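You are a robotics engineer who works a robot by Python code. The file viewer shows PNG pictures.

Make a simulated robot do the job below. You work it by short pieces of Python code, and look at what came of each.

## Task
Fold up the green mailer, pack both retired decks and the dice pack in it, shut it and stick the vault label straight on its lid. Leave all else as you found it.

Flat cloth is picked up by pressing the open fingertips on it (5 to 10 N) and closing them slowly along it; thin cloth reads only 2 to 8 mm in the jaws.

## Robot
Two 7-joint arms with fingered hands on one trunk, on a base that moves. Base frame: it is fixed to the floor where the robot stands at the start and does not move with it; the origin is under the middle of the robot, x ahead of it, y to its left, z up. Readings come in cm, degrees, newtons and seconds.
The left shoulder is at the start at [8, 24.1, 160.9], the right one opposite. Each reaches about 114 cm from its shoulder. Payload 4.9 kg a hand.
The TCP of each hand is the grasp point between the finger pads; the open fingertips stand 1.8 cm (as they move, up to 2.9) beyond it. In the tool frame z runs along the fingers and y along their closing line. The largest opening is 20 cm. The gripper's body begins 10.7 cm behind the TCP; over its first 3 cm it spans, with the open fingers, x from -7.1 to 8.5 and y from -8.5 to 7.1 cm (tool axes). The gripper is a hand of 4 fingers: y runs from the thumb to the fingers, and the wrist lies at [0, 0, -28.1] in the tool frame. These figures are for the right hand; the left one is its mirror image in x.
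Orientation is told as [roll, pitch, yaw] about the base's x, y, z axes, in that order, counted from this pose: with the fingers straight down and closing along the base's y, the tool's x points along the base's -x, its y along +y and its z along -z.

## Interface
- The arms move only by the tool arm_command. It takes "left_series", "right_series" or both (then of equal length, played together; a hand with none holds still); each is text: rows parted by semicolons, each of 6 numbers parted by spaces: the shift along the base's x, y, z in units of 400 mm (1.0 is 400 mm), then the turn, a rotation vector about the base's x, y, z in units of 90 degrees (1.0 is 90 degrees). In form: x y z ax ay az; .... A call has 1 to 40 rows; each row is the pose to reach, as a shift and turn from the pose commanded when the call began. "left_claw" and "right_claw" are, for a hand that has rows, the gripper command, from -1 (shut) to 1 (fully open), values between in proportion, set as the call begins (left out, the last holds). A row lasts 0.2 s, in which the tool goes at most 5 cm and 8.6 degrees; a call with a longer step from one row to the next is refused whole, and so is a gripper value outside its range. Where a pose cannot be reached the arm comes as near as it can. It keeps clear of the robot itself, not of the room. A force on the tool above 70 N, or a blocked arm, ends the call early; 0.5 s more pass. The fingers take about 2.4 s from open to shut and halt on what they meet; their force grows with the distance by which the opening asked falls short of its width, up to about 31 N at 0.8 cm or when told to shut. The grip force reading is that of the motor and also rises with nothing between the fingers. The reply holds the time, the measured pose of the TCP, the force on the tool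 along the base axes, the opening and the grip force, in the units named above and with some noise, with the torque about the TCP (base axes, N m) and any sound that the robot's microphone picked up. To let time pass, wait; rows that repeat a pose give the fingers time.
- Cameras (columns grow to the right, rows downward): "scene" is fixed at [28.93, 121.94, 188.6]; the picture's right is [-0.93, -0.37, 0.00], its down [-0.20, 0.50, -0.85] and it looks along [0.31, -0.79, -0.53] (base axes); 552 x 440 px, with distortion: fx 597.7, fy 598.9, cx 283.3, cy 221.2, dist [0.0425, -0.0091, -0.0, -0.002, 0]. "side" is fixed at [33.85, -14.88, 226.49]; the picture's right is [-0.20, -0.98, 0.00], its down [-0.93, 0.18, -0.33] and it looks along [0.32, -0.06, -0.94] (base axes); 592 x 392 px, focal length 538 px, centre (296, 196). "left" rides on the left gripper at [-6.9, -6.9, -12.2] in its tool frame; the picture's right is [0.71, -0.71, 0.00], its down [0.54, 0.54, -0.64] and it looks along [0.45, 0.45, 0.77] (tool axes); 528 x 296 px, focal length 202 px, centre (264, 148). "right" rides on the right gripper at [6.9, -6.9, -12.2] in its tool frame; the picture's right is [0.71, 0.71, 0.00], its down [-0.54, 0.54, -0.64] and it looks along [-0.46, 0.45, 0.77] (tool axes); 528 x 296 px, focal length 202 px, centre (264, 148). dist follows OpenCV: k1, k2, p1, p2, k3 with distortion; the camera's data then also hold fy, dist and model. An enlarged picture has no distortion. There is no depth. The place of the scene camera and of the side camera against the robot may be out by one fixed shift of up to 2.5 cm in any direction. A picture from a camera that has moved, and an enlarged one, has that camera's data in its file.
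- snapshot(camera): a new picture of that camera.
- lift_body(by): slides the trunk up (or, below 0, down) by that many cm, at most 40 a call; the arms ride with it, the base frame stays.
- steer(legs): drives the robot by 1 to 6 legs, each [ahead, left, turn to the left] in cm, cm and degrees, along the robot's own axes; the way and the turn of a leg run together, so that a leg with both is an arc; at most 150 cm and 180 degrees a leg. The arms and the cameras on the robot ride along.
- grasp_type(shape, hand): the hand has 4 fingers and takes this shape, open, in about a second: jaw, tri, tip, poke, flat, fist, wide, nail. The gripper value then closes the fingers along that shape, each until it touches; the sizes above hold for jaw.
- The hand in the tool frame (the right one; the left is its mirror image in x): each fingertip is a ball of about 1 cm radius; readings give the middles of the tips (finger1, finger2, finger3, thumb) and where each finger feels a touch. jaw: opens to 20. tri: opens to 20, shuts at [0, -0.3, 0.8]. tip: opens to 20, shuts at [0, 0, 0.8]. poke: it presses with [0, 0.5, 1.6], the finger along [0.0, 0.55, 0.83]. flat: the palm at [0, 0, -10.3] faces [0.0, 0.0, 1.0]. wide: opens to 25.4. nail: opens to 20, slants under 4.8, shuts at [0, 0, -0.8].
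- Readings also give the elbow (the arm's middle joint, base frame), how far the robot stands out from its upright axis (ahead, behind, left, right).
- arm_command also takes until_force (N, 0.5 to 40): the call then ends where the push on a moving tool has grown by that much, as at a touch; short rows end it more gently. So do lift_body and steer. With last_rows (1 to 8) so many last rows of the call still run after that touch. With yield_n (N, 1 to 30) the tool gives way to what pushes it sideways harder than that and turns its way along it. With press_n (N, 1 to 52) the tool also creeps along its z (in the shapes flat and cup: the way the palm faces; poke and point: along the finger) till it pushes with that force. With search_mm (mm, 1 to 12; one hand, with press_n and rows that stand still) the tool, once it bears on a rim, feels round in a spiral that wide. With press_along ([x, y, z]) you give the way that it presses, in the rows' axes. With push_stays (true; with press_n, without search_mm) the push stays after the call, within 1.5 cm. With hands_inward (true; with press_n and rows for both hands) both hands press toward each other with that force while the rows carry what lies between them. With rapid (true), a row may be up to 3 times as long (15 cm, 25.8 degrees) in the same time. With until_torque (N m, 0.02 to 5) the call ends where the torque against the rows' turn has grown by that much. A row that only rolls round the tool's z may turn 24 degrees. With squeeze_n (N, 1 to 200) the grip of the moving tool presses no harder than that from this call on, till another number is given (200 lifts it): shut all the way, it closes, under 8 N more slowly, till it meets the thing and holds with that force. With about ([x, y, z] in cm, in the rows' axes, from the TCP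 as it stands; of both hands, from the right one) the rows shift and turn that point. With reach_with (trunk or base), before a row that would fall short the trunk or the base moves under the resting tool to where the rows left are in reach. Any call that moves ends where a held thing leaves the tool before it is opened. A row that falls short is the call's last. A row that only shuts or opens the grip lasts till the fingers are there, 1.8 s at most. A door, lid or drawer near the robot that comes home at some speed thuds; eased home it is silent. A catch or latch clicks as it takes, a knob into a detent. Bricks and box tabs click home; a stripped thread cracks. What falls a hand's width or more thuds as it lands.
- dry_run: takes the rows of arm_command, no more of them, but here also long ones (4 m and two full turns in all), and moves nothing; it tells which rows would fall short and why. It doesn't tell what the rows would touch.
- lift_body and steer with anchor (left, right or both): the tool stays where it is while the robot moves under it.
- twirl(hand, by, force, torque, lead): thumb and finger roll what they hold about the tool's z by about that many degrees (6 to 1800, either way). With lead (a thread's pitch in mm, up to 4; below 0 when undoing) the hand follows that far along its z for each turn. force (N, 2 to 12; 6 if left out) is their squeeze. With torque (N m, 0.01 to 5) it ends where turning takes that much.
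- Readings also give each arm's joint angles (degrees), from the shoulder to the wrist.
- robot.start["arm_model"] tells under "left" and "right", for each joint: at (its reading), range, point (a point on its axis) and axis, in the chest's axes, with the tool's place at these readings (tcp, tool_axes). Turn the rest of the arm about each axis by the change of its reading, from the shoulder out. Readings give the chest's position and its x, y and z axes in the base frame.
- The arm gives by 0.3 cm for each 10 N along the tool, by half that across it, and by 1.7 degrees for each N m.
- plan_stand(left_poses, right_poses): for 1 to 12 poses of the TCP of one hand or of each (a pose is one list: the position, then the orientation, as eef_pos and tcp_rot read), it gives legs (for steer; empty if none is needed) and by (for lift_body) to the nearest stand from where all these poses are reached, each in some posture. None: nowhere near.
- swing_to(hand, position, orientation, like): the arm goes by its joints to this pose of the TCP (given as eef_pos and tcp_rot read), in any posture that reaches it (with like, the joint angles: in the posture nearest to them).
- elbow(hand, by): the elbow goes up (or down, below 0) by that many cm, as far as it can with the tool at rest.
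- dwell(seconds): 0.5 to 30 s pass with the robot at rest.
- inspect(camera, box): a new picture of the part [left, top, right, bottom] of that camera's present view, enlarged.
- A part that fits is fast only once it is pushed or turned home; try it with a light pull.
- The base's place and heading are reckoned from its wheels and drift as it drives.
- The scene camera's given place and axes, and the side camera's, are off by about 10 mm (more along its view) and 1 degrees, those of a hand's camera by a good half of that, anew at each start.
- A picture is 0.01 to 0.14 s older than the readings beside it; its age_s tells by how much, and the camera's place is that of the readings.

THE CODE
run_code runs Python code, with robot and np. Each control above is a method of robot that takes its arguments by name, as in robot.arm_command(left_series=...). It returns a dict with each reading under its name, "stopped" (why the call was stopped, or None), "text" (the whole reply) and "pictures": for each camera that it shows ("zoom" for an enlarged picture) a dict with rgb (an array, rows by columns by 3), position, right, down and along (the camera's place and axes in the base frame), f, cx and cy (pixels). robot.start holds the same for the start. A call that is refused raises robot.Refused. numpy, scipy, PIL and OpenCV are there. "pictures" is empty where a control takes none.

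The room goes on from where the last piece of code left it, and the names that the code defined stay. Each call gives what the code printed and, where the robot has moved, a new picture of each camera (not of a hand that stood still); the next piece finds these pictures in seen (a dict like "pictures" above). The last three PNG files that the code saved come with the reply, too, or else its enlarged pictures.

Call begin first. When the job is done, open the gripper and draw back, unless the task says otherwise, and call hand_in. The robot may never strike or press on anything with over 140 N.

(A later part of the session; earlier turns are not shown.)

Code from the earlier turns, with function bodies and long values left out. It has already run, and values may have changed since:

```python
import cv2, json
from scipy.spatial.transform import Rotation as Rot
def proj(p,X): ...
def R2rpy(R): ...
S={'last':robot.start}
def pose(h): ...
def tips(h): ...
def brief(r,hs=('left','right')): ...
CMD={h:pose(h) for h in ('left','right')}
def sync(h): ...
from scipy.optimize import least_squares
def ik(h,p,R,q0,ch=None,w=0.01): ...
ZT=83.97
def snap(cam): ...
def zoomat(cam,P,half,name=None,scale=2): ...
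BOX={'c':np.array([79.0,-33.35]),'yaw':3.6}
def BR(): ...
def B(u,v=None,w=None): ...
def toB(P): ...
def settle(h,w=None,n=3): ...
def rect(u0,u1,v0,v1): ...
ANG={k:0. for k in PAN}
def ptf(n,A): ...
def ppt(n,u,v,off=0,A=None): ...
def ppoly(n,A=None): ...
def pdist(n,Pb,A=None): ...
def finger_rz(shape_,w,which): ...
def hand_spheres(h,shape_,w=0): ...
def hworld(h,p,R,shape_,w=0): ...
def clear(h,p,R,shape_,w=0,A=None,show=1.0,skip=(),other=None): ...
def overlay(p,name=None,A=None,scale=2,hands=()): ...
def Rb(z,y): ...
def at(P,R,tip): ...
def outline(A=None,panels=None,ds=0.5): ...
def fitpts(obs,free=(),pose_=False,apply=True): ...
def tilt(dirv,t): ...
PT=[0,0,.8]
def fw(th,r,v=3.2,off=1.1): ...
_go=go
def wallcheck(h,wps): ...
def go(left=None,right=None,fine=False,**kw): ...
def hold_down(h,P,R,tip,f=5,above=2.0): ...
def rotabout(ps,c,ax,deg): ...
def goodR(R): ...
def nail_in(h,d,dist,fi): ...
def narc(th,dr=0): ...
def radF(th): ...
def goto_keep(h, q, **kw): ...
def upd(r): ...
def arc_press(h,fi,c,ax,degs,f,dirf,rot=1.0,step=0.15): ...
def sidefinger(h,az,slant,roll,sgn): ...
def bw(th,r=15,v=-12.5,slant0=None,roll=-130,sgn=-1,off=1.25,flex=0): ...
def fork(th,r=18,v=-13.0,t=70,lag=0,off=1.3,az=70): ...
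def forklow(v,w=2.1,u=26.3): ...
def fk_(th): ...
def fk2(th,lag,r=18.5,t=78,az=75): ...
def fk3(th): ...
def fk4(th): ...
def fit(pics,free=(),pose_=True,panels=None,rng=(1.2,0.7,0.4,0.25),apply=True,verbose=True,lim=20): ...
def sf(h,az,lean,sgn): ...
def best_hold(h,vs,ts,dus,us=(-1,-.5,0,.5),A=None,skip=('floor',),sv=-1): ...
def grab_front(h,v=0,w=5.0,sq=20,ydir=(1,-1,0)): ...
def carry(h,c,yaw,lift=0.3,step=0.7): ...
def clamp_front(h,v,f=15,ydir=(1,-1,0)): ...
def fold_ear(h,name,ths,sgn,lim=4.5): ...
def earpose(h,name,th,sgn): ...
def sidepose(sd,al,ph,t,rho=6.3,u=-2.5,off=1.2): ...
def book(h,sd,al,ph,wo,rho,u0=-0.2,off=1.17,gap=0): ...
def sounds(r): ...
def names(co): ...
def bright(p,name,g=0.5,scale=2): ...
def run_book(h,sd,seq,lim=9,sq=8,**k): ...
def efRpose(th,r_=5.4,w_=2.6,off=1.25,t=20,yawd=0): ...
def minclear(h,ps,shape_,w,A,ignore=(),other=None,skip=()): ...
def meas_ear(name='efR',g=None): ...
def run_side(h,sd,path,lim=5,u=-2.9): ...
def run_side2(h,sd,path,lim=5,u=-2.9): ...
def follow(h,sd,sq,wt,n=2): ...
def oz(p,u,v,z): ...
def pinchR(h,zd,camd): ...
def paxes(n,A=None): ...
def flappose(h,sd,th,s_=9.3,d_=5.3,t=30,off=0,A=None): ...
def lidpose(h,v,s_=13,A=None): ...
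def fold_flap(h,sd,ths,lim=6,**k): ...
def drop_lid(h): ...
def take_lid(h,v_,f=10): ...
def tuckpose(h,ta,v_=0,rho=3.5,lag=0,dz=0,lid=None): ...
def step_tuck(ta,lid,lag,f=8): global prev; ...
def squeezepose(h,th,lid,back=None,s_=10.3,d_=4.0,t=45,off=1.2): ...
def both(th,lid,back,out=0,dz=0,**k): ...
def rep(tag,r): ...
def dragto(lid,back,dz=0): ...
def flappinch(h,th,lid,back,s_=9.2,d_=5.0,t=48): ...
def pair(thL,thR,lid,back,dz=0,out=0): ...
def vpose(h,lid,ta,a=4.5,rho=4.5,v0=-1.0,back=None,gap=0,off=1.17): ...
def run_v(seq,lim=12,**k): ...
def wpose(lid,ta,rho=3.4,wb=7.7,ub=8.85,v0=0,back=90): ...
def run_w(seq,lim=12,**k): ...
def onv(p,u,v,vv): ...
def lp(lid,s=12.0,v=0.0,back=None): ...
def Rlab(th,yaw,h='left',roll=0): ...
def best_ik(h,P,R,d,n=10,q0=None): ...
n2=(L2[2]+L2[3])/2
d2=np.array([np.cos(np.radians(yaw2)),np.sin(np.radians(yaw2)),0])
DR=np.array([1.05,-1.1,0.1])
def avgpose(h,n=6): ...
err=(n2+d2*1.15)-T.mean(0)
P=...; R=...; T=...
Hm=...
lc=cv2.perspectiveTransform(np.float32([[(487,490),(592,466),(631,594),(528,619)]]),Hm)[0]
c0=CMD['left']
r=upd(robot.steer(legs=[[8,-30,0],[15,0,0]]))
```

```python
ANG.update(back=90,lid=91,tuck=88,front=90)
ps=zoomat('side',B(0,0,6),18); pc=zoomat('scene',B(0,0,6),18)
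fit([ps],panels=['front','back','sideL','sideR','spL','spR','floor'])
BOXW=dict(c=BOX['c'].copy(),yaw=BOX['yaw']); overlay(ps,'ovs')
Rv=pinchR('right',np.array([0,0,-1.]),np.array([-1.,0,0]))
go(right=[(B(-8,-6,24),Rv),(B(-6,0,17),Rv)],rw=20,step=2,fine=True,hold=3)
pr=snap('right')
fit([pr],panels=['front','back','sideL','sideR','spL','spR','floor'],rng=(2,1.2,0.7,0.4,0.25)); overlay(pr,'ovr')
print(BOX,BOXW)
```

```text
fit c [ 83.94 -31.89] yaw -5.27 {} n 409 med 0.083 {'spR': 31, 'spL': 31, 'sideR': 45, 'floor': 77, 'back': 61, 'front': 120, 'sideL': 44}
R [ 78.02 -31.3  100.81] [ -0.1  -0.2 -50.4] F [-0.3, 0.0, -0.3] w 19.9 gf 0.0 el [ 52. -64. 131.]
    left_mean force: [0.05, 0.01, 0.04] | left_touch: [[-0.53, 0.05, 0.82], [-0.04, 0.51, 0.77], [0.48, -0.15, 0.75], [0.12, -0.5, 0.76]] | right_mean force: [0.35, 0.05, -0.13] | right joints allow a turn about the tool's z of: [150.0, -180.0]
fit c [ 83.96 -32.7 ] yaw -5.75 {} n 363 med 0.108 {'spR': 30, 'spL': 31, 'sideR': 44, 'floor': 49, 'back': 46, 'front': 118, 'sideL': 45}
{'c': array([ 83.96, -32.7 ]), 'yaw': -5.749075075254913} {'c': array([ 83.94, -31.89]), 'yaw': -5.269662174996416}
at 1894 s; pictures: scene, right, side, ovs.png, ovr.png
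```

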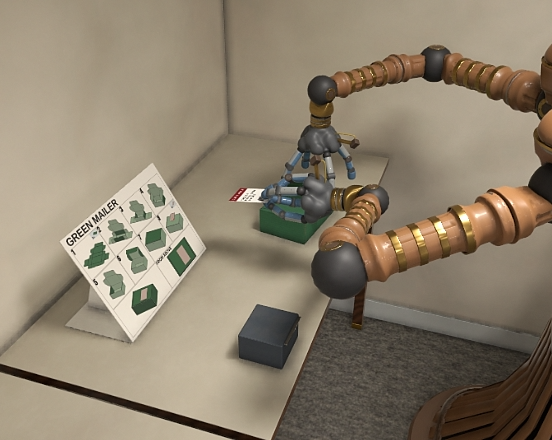

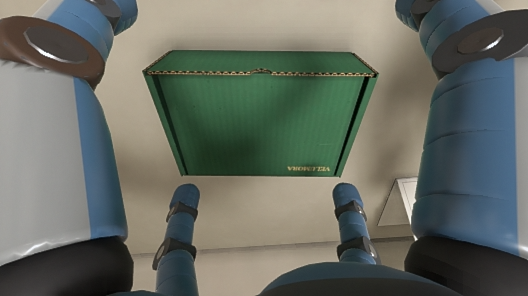

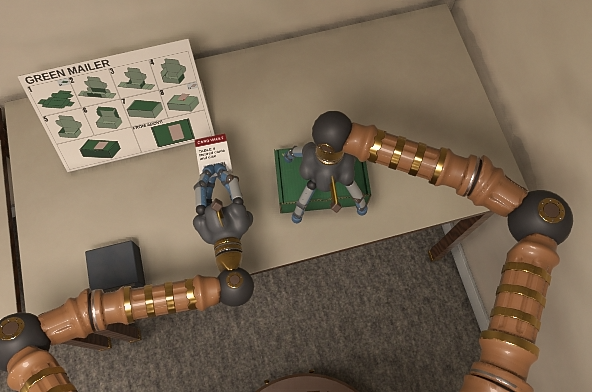

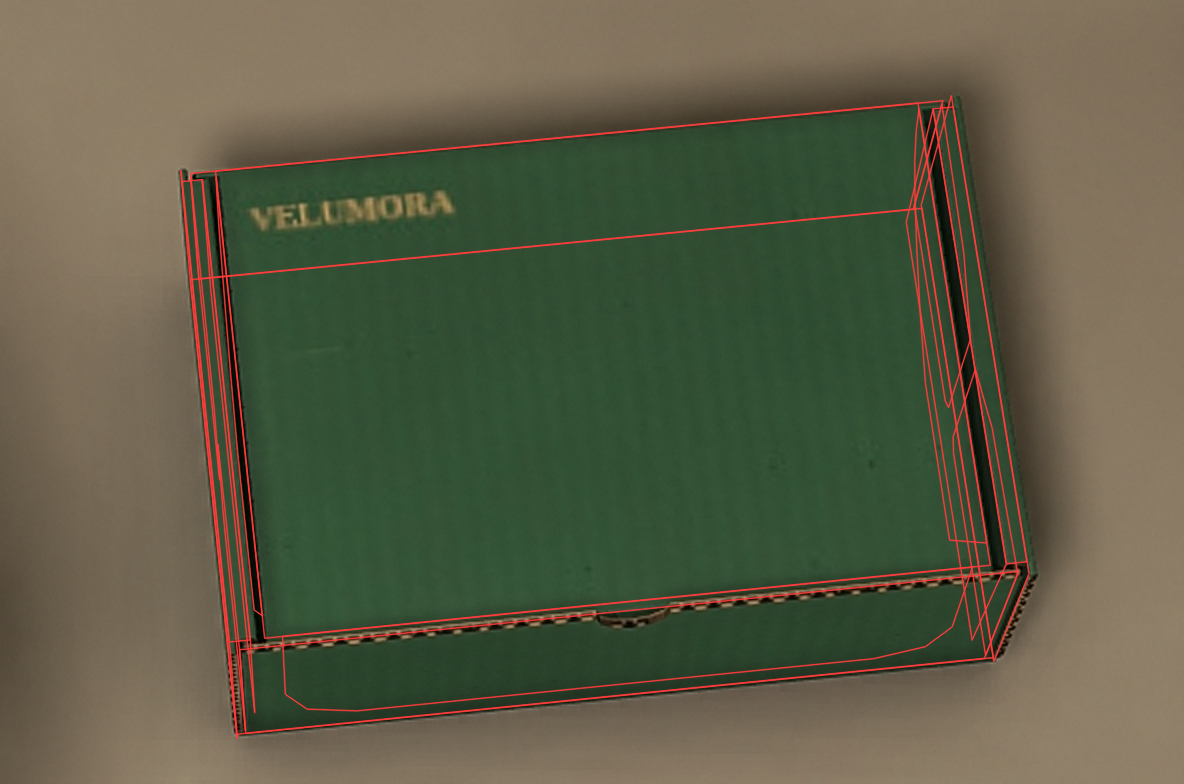

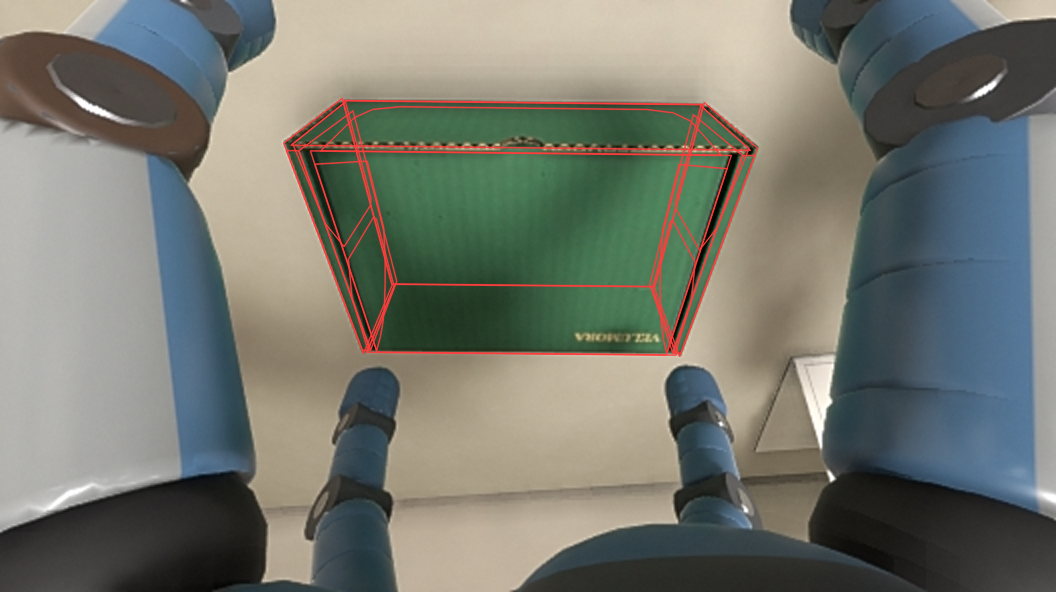

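```python
DY=BOX['yaw']-BOXW['yaw']; DRz=Rot.from_euler('z',DY,degrees=True).as_matrix(); DC0=np.r_[BOXW['c'],0]; DC1=np.r_[BOX['c'],0]
def w2r(p):
    q=dict(p); q['position']=DRz@(np.array(p['position'])-DC0)+DC1
    for k in ('right','down','along'): q[k]=DRz@np.array(p[k])
    return q
def zf(cam,P,half,name=None):
    if cam in('side','scene'): return w2r(zoomat(cam,DRz.T@(P-DC1)+DC0,half,name))
    return zoomat(cam,P,half,name)
LIDW=lambda u:8.5-0.25*(7.7-u)/15.05
LL=11.44; LWd=7.63; GR=1.15; VL=-1.95
def labpose(th,h,du=0,dv=0,dyaw=0):
    """pinch pose with the label's far edge h above the lid at its target"""
    R=Rlab(th,BOX['yaw']+dyaw); far=B(LL/2+du,VL+dv,LIDW(LL/2)+h)
    return at(far,R,[0,0,0.8-GR+LL])
for th in (10,12,14,16,18,20):
    ps_=labpose(th,0); print(th,toB(ps_[0]),clear('left',*ps_,'jaw',0.3,show=1.5)[:3],ik('left',*ps_,S['last']['left_joint angles'])[0].round(0))
Rs=pinchR('right',np.array([0,0,-1.]),np.array([0,-1.,0])); print(R2rpy(Rs))
Robs=Rot.from_rotvec(BR()[:,0]*np.radians(20)).as_matrix()@Rs
print(Robs[:,2], ik('right',B(1,-22,14),Robs,S['last']['right_joint angles']))
```

```text
10 [-5.2  -1.95 10.39] [(-1.2, 'front', 'f1.1'), (-1.2, 'front', 'f2.1'), (-0.9, 'lid', 'f1.1')] [   2.   64. -108.   95.  -18.  -92. -121.]
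12 [-5.13 -1.95 10.77] [(-0.7, 'front', 'f1.1'), (-0.7, 'front', 'f2.1'), (-0.5, 'lid', 'f1.1')] [   2.   64. -107.   96.  -15.  -92. -122.]
14 [-5.04 -1.95 11.15] [(-0.3, 'front', 'f1.1'), (-0.3, 'front', 'f2.1'), (-0.0, 'lid', 'f1.1')] [   2.   65. -106.   97.  -13.  -92. -123.]
16 [-4.94 -1.95 11.52] [(0.2, 'front', 'f1.1'), (0.2, 'front', 'f2.1'), (0.4, 'lid', 'f1.1')] [   3.   65. -105.   98.  -10.  -92. -124.]
18 [-4.83 -1.95 11.89] [(0.7, 'front', 'f1.1'), (0.7, 'front', 'f2.1'), (0.9, 'lid', 'f1.1')] [   3.   66. -104.   98.   -8.  -91. -125.]
20 [-4.7  -1.95 12.26] [(1.1, 'front', 'f1.1'), (1.1, 'front', 'f2.1'), (1.3, 'lid', 'f1.1')] [   3.   67. -102.   99.   -5.  -91. -126.]
[ 0.    0.   39.25]
[ 0.03  0.34 -0.94] (array([  59.58,   77.13,  -82.76,   78.18,   94.29,  -86.2 , -111.71]), np.float64(0.04105650921469792), array([ 41.2 , -72.73, 122.37]))
at 1894 s; pictures: none, as the robot has not moved
```

```python
go(right=[(B(0,-14,22),Rv),(B(1,-22,15),Robs)],step=2.5,astep=7,rw=14,fine=True)
go(left=[labpose(15,12,du=-2,dv=8),labpose(20,7)],step=1.5,astep=2)
go(left=[labpose(20,3)],step=0.7,until_force=4,fine=True)
print(S['last']['left_joint angles'],S['last']['chest position'])
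pR=zf('right',B(0,-2,12),12,'r'); pS=zf('side',B(0,0,10),15,'s'); pL=zf('left',B(4,-1,10),15,'l')
```

```text
R [ 82.81 -54.77  98.9 ] [ 14.9 -14.   37.3] F [-0.4, 0.4, 0.2] w 13.91 gf 0.2 el [ 41. -74. 124.]
    left_touch: [[-0.61, 0.12, 0.83], [0.06, 0.48, 0.85], [0.56, -0.1, 0.79], [0.12, -0.59, 0.78]] | right joints allow a turn about the tool's z of: [290.0, -60.0]
L [ 79.24 -34.27 103.2 ] [-62.8 -41.4  65.5] F [-1.3, -0.9, 0.8] w 0.32 gf 12.0 el [ 57.  10. 116.]
    left_touch: [[-0.66, 0.03, 0.85], [0.04, 0.56, 0.85], [0.4, -0.12, 0.79], [0.12, -0.57, 0.82]] | left joints allow a turn about the tool's z of: [90.0, -360.0]
L [ 78.97 -34.16  99.31] [-63.  -41.9  65.4] F [-0.7, 0.0, -0.9] w 0.32 gf 12.2 el [ 56.  10. 115.]
    left_touch: [[-0.58, 0.08, 0.8], [0.05, 0.48, 0.78], [0.43, -0.13, 0.8], [0.05, -0.63, 0.78]] | left joints allow a turn about the tool's z of: [90.0, -350.0]
[4.2, 68.0, -100.6, 102.6, -3.5, -93.3, -128.4] [7.81, -13.73, 131.78]
at 1910 s; pictures: scene, right, left, side, r.png, s.png, l.png
```

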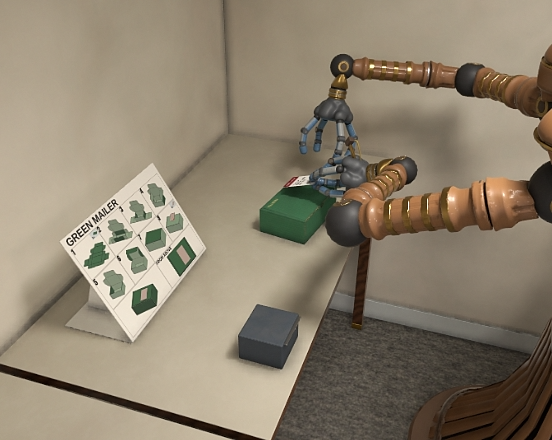

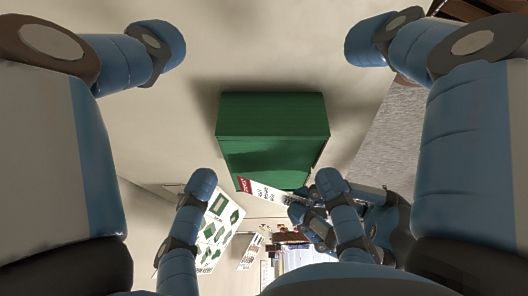

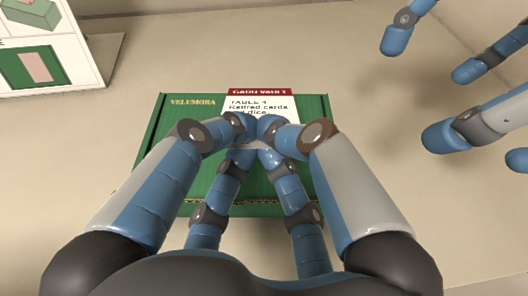

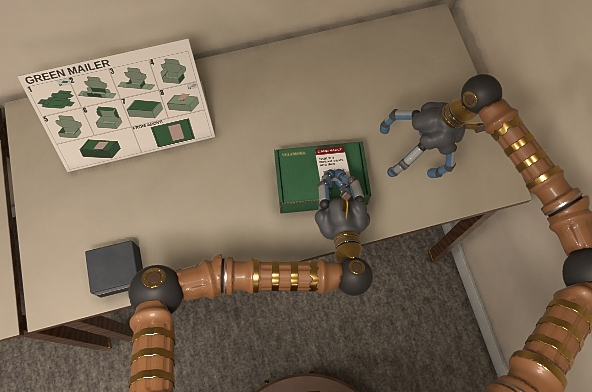

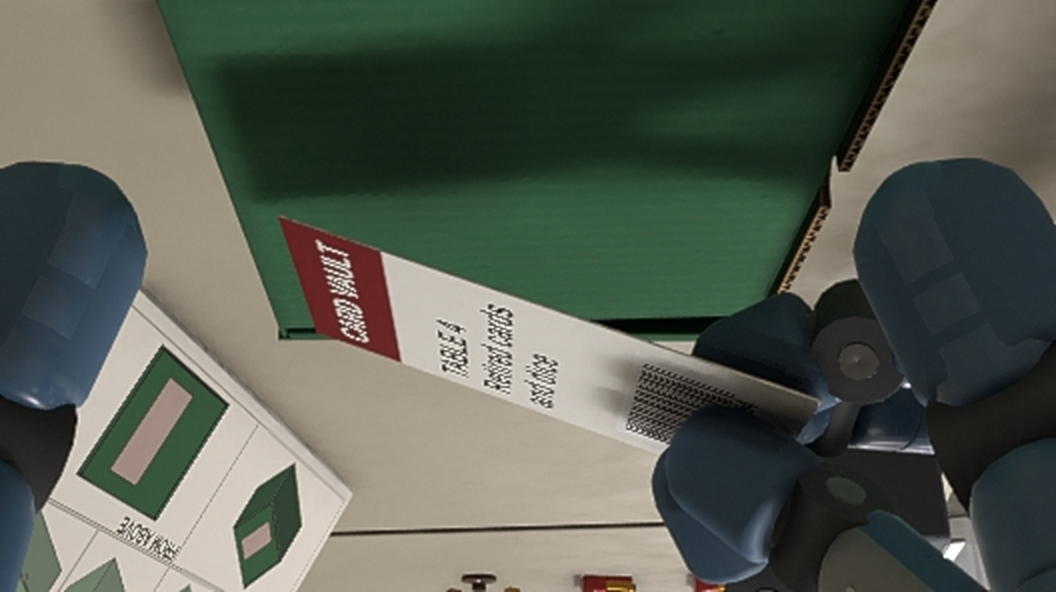

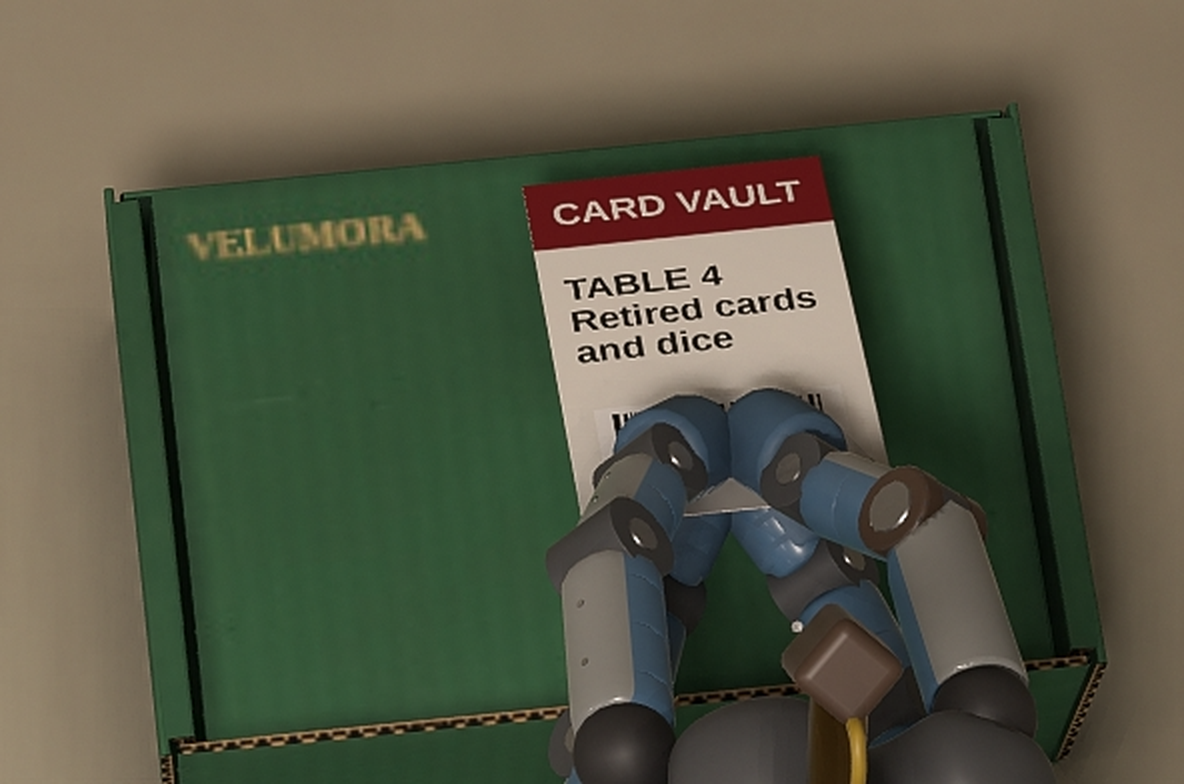

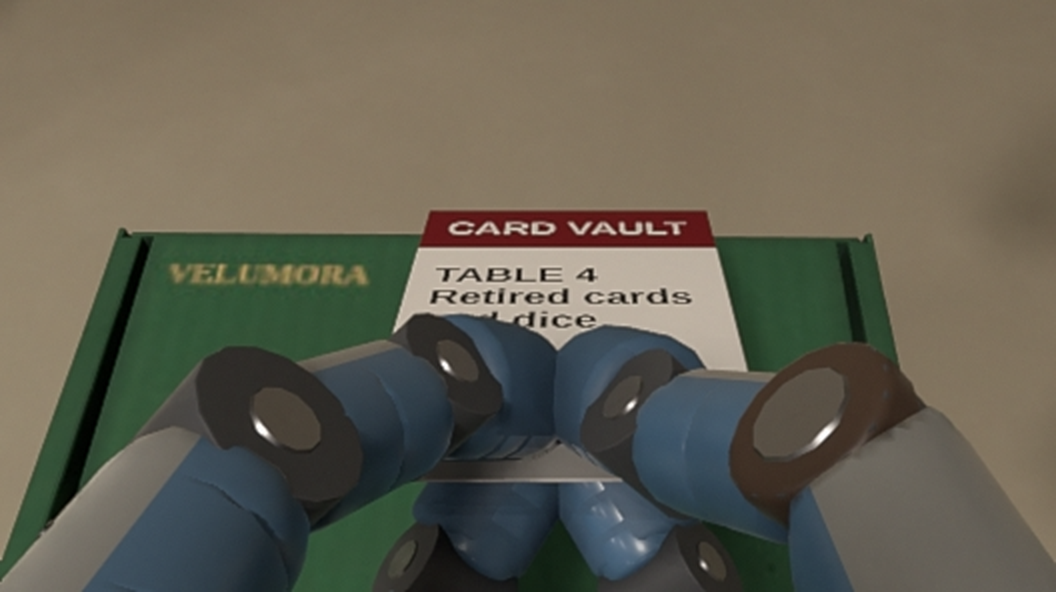

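```python
def labfit(obs,x0=None,hd=2.06):
    M={'fr':(0,-LWd/2),'fl':(0,LWd/2),'hr':(-hd,-LWd/2),'hl':(-hd,LWd/2),'nr':(-LL,-LWd/2),'nl':(-LL,LWd/2)}
    def W(x,k): return B(x[:3]+Rot.from_euler('xyz',x[3:6],degrees=True).apply([*M[k],0]))
    def f(x): return np.concatenate([((2*proj(p,W(x,k))+.5)-uv)*((W(x,k)-p['position'])@p['along'])/p['f']/2 for p,k,uv in obs])
    s=least_squares(f,[5.7,-2,11.5,0,20,0] if x0 is None else x0); print('far mid (u,v,w)',s.x[:3],'roll,pitch,yaw',s.x[3:],'res',abs(s.fun).max().round(3))
    return s.x
obs=[(pR,'fr',(279,215)),(pS,'fr',(820,155)),(pL,'fr',(707,211)),(pR,'fl',(317,332)),(pS,'fl',(523,186)),(pL,'fl',(429,211)),(pR,'hr',(382,251)),(pS,'hr',(834,220)),(pL,'hr',(716,248)),(pR,'hl',(401,362)),(pS,'hl',(534,251)),(pL,'hl',(419,247)),(pR,'nr',(819,402))]
x=labfit(obs)
labfit([o for o in obs if o[0] is not pL]); labfit([o for o in obs if o[0] is not pS])
for p,pts in ((pS,[(107,188),(1016,103),(153,197),(975,120),(205,738),(1052,655)]),(pL,[(121,228),(872,234),(153,238),(835,242)])):
    print([toB(oz(p,*q,ZT+8.5)).round(2) for q in pts])
P,R,T=avgpose('left',4); print('pred far',toB(P+R@np.array([0,0,0.8-GR+LL])), Rot.from_matrix(BR().T@R@Rlab(0,0).T).as_euler('xyz',degrees=True))
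```

```text
far mid (u,v,w) [ 5.28 -2.27 11.83] roll,pitch,yaw [ 0.48 18.94  0.8 ] res 0.248
far mid (u,v,w) [ 5.22 -2.46 11.76] roll,pitch,yaw [ 0.18 19.52  0.59] res 0.229
far mid (u,v,w) [ 5.36 -2.09 11.78] roll,pitch,yaw [ 0.23 18.75  0.43] res 0.246
[array([ 7.79, 11.84,  8.5 ]), array([  7.71, -12.11,   8.5 ]), array([ 7.41, 10.67,  8.5 ]), array([  7.33, -10.97,   8.5 ]), array([-7.55, 10.8 ,  8.5 ]), array([ -7.61, -10.75,   8.5 ])]
[array([ 8.11, 12.19,  8.5 ]), array([  8.04, -11.78,   8.5 ]), array([ 7.69, 11.08,  8.5 ]), array([  7.69, -10.54,   8.5 ])]
pred far [ 5.57 -2.14 11.42] [-0.13 20.23 -0.23]
at 1912 s; pictures: scene, side
```

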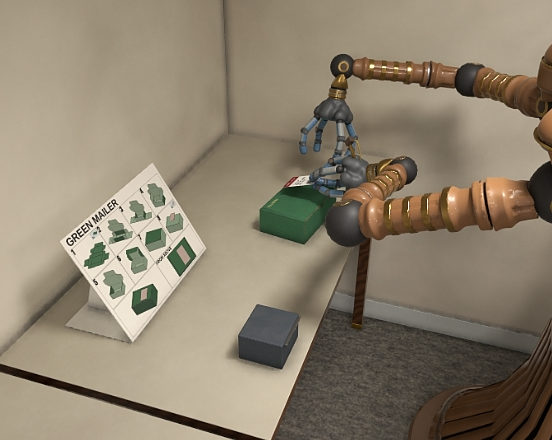

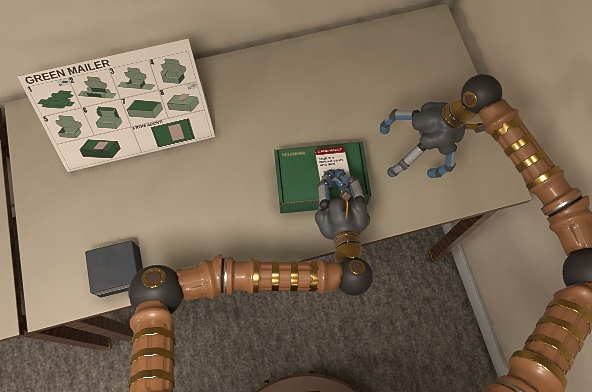

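```python
go(left=[labpose(20,0.6,du=0.3,dv=0.25,dyaw=-0.2)],step=0.3,until_force=4,fine=True)
pR=zf('right',B(0,-2,10),12,'r'); pS=zf('side',B(1,0,9),14,'s'); pL=zf('left',B(4,-0,9),14,'l')
```

```text
L [ 79.54 -33.85  96.76] [-62.9 -41.9  65.2] F [1.0, 0.3, -0.4] w 0.36 gf 11.8 el [ 56.  10. 113.]
    left_touch: [[-0.52, 0.06, 0.8], [0.02, 0.52, 0.8], [0.52, -0.13, 0.79], [0.09, -0.6, 0.81]] | left joints allow a turn about the tool's z of: [90.0, -350.0]
at 1916 s; pictures: scene, left, side, r.png, s.png, l.png
```

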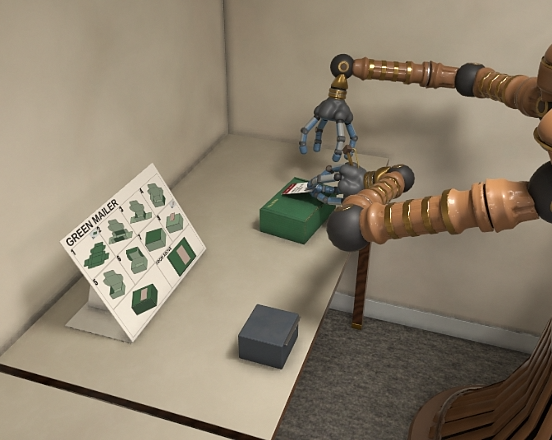

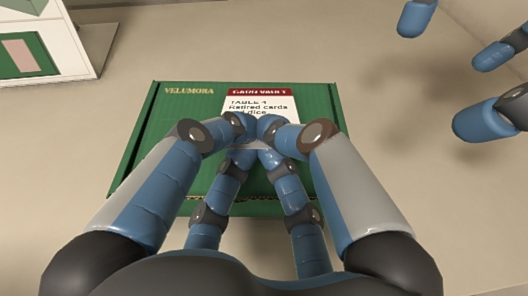

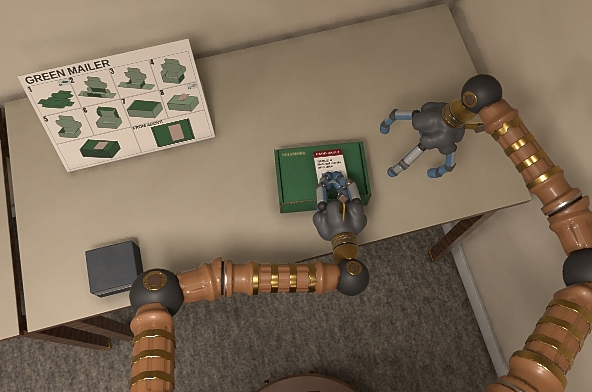

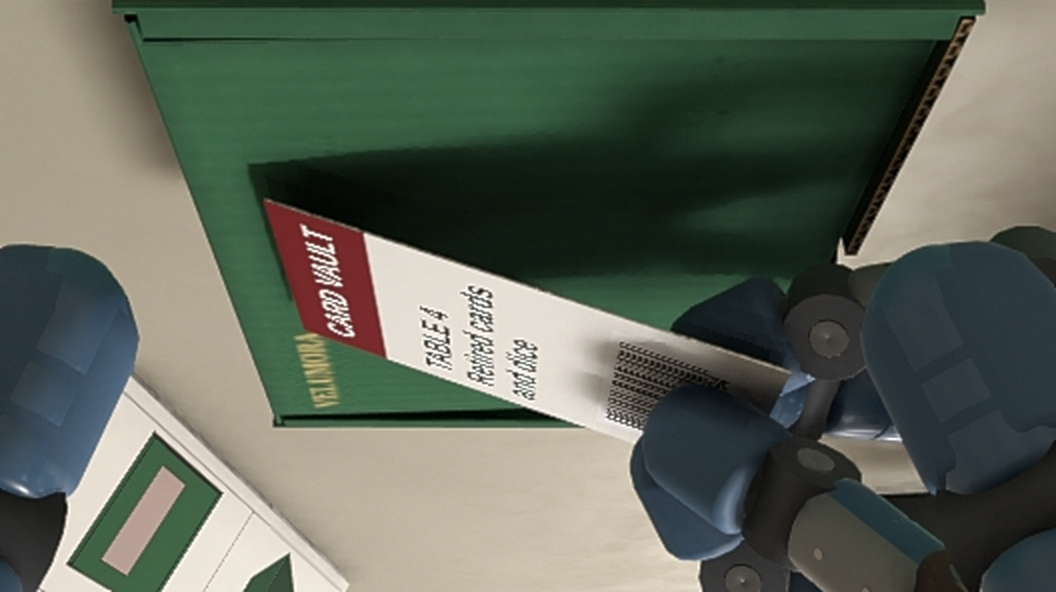

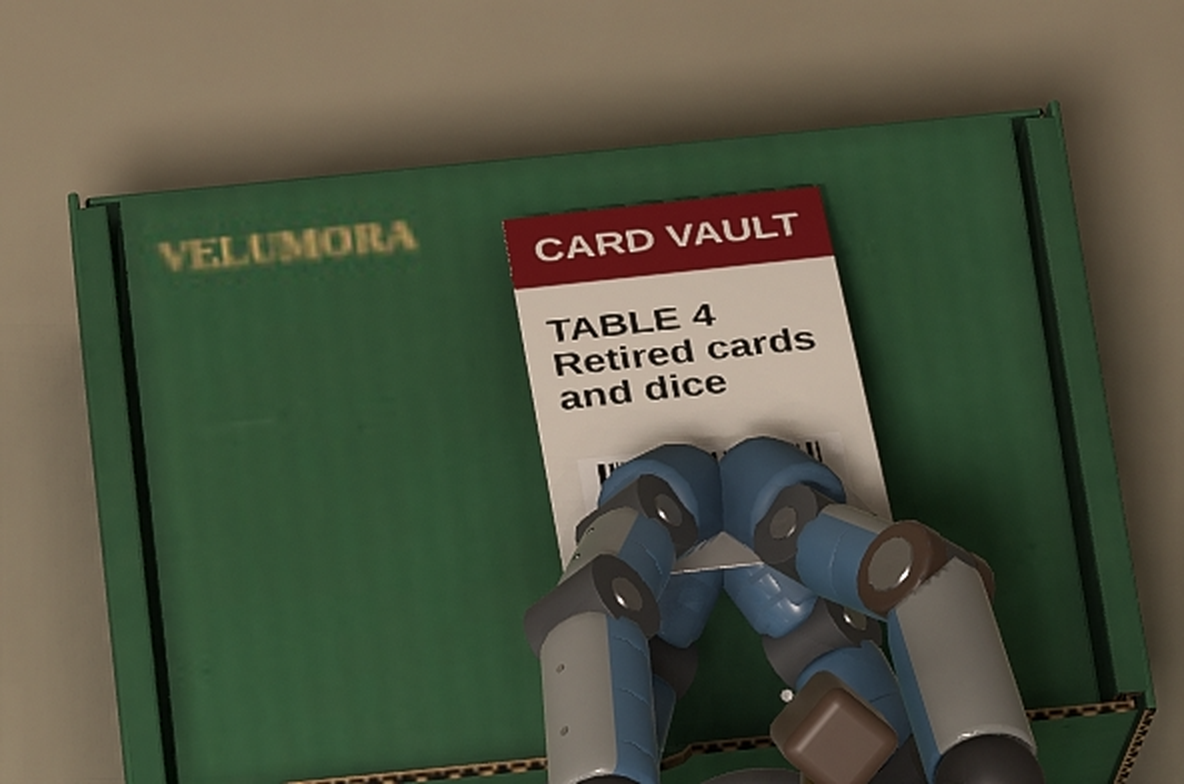

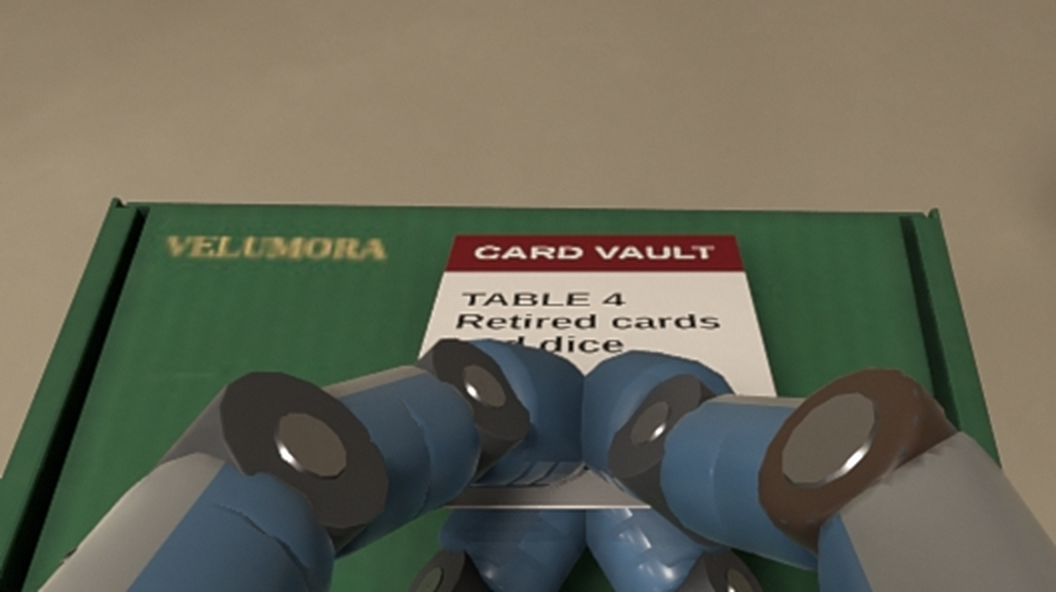

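```python
obs=[(pR,'fr',(264,198)),(pS,'fr',(819,184)),(pL,'fr',(735,236)),(pR,'fl',(303,326)),(pS,'fl',(502,220)),(pL,'fl',(455,235)),(pR,'hr',(364,233)),(pS,'hr',(834,255)),(pL,'hr',(745,271)),(pR,'hl',(387,359)),(pS,'hl',(514,290)),(pL,'hl',(445,270)),(pR,'nr',(789,372))]
x=labfit(obs); labfit([o for o in obs if o[0] is not pL]); labfit([o for o in obs if o[0] is not pS])
for p,pts,lab_ in ((pS,[(72,194),(1057,101),(121,203),(1012,119)],[(502,220),(819,184)]),(pL,[(116,199),(937,209),(150,207),(898,215)],[(455,235),(735,236)])):
    c=np.array([toB(oz(p,*q,ZT+8.5)) for q in pts]); l=np.array([toB(oz(p,*q,ZT+9.3)) for q in lab_])
    ang=lambda a,b: np.degrees(np.arctan2(b[0]-a[0],a[1]-b[1]))
    print(c[:,:2].round(2).tolist(),l[:,:2].round(2).tolist(),'yaw box',ang(c[0],c[1]).round(2),'label',ang(l[0],l[1]).round(2),'u from corner',(l[:,0].mean()-c[:2,0].mean()).round(2),'v',(l[:,1].mean()-c[:,1].mean()).round(2))
```

```text
far mid (u,v,w) [ 5.68 -1.93  9.39] roll,pitch,yaw [ 0.1  18.91  0.84] res 0.231
far mid (u,v,w) [ 5.63 -2.11  9.32] roll,pitch,yaw [-0.35 19.42  0.59] res 0.201
far mid (u,v,w) [ 5.77 -1.75  9.33] roll,pitch,yaw [-0.13 18.69  0.43] res 0.237
[[7.76, 11.83], [7.7, -12.09], [7.4, 10.68], [7.34, -10.94]] [[5.64, 1.7], [5.78, -5.96]] yaw box -0.14 label 1.01 u from corner -2.02 v -2.0
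[[8.06, 12.18], [8.09, -11.78], [7.75, 11.13], [7.82, -10.58]] [[5.96, 2.12], [6.06, -5.55]] yaw box 0.07 label 0.7 u from corner -2.07 v -1.96
at 1916 s; pictures: none, as the robot has not moved
```

```python
LP=dict(du=0.28,dv=0.27,dyaw=-0.95)
go(left=[labpose(20,0.3,**LP)],step=0.15,fine=True,hold=2)
pS=zf('side',B(1,0,9),14,'s')
for h in (0.0,-0.2,-0.4):
    r=_go(left=[labpose(20,h,**LP)],step=0.1,hold=3,quiet=True)
    print(h,toB(pose('left')[0]),r['left_mean force'],r['left_torque'],r['left_gripper_width'],sounds(r))
pR=zf('right',B(0,-2,10),12,'r'); pL=zf('left',B(4,-0,9),14,'l')
```

```text
L [ 79.5  -33.83  96.48] [-62.8 -42.   64.8] F [0.6, 0.7, 0.3] w 0.34 gf 12.1 el [ 56.  10. 113.]
    left_mean force: [-0.14, -0.18, 0.1] | left_touch: [[-0.61, 0.1, 0.79], [-0.02, 0.54, 0.85], [0.44, -0.07, 0.76], [0.09, -0.61, 0.79]] | right_mean force: [0.14, -0.14, -0.02] | left joints allow a turn about the tool's z of: [90.0, -350.0]
0.0 [-4.35 -1.52 12.1 ] [-0.12, -0.07, -0.02] [0.0, -0.01, 0.01] 0.34 []
-0.2 [-4.31 -1.51 12.  ] [-0.03, 0.2, -0.12] [0.0, 0.03, -0.03] 0.34 []
-0.4 [-4.43 -1.52 11.86] [-0.16, 0.14, 0.06] [0.01, 0.01, -0.02] 0.35 []
at 1924 s; pictures: scene, left, side, s.png, r.png, l.png
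```

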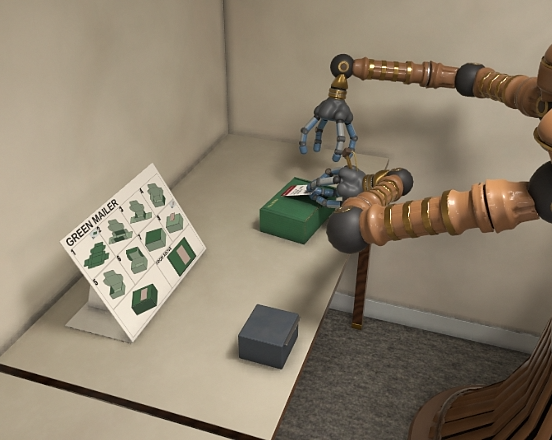

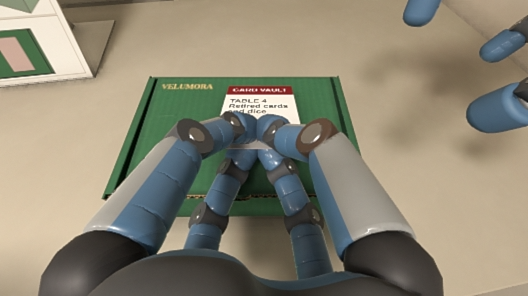

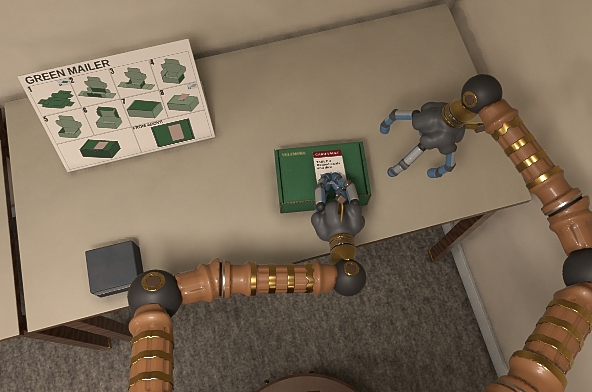

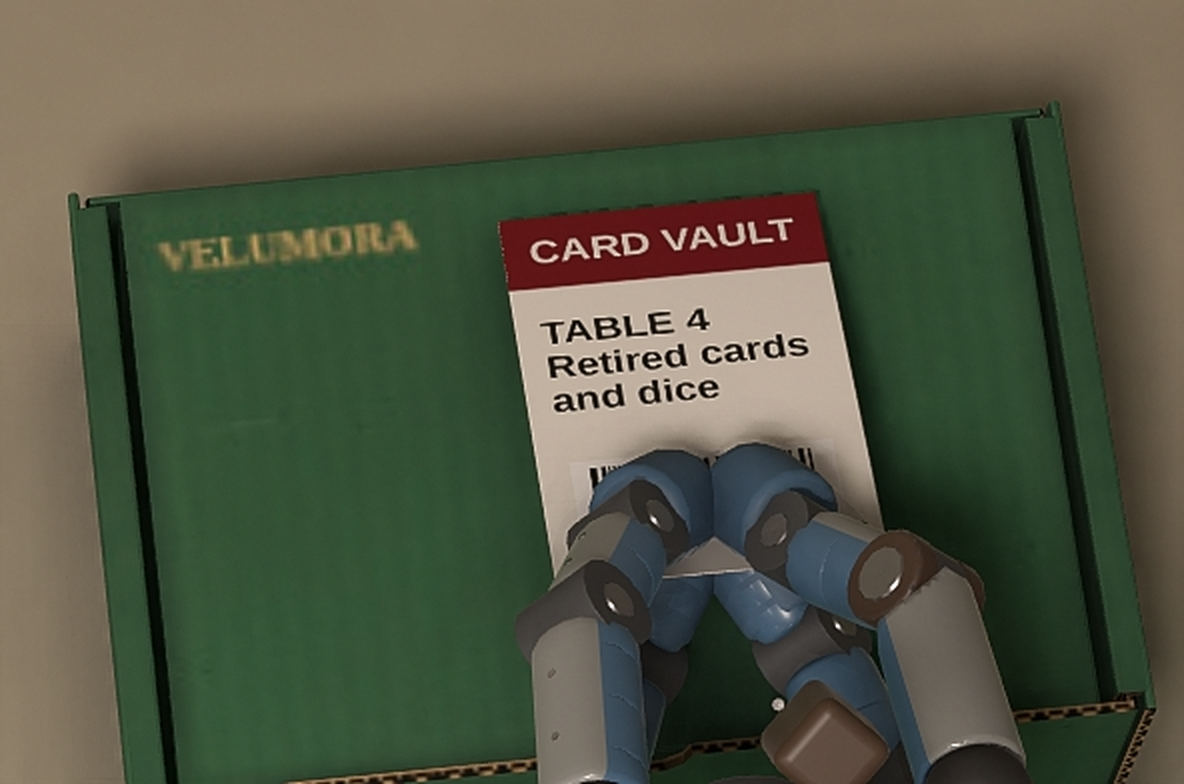

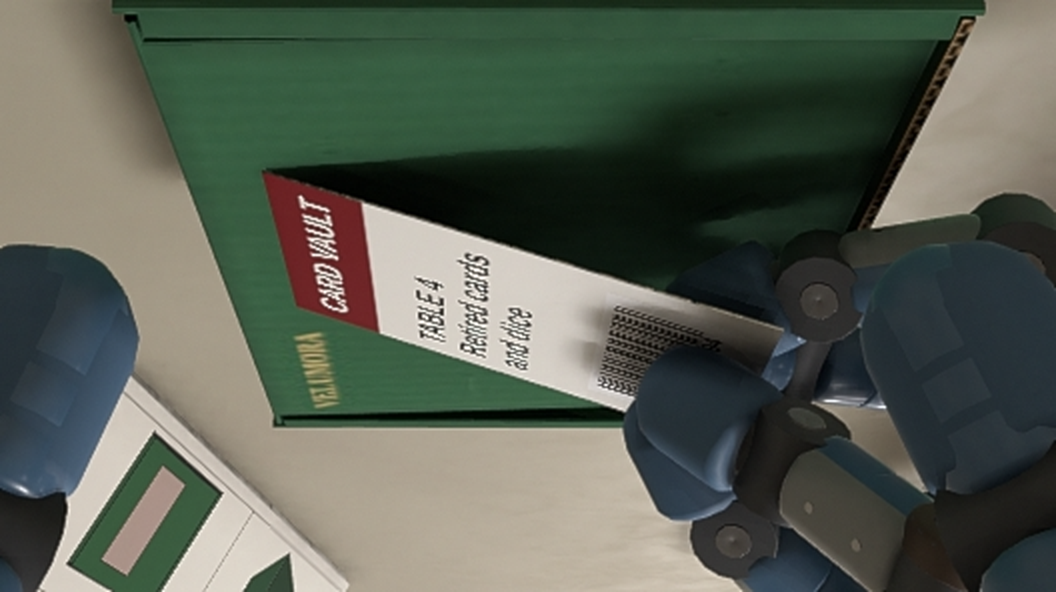

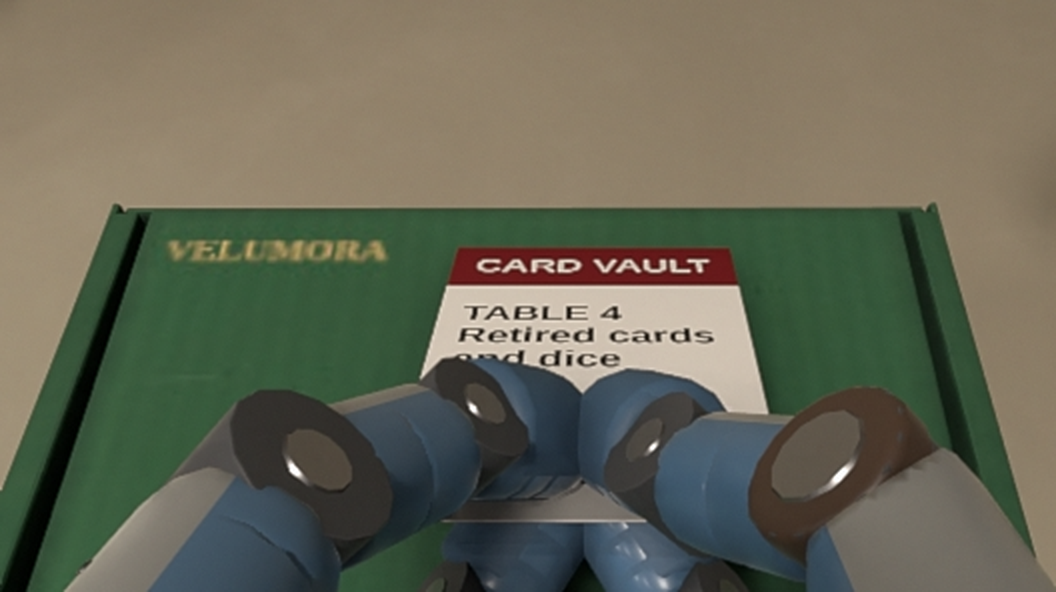

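```python
WR=4.5; a_=(WR/2+1)/np.sqrt(2)
Phold=at(B(5.0+a_,VL,9.8),Rs,PT)
oth=('left',*pose('left'),'jaw',2)
print(clear('right',*Phold,'jaw',WR,show=2,other=oth), ik('right',*Phold,S['last']['right_joint angles']))
cl=CMD['left']
go(right=[(B(5,-18,17),Rs)],rw=WR,step=1.5,hold=4)
go(right=[(Phold[0]+[0,0,6],Rs),(Phold[0]+[0,0,0.8],Rs)],step=1.0,until_force=4,fine=True)
print(toB(tips('right')),toB(tips('left')))
pR=zf('right',B(0,-2,10),14,'r'); pL=zf('left',B(4,-0,9),12,'l')
```

```text
[(0.2, 'lid', 'f0.tip'), (0.2, 'lid', 'f1.tip'), (1.1, 'back', 'f2.tip'), (1.1, 'back', 'f3.tip'), (1.1, 'lid', 'f2.tip'), (1.1, 'lid', 'f3.tip'), (1.8, 'back', 'f0.tip'), (1.8, 'back', 'f1.tip'), (4.2, 'other f0.tip', 'f1.1')] (array([ 30.9 ,  83.  , -91.55,  67.25,  84.07, -85.8 , -92.43]), np.float64(0.009272951892137433), array([ 55.61, -56.74, 126.09]))
R [ 87.13 -51.01 100.94] [ 0.1  0.  39.2] F [-1.0, 0.1, 0.3] w 4.66 gf 0.1 el [ 49. -68. 130.]
    left_mean force: [0.0, 0.11, 0.23] | left_touch: [[-0.62, 0.1, 0.82], [0.04, 0.53, 0.76], [0.46, -0.11, 0.89], [0.1, -0.7, 0.8]] | right_mean force: [-0.28, -0.1, -0.06] | right joints allow a turn about the tool's z of: [270.0, -70.0]
R [ 91.16 -35.48  95.35] [ 0.1  0.  39.2] F [-0.7, 0.2, 0.9] w 4.53 gf 0.0 el [ 55. -57. 127.]
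    left_touch: [[-0.64, 0.03, 0.81], [0.02, 0.54, 0.8], [0.46, -0.11, 0.82], [0.16, -0.49, 0.82]] | right joints allow a turn about the tool's z of: [260.0, -80.0]
[[ 5.13 -4.26 10.49]
 [ 5.11  0.43 10.4 ]
 [ 9.7   0.19 10.46]
 [ 9.76 -4.3  10.41]] [[-3.5  -0.75 12.41]
 [-3.89 -0.75 10.94]
 [-3.94 -2.24 10.94]
 [-3.43 -2.31 12.35]]
at 1937 s; pictures: scene, right, side, r.png, l.png
```

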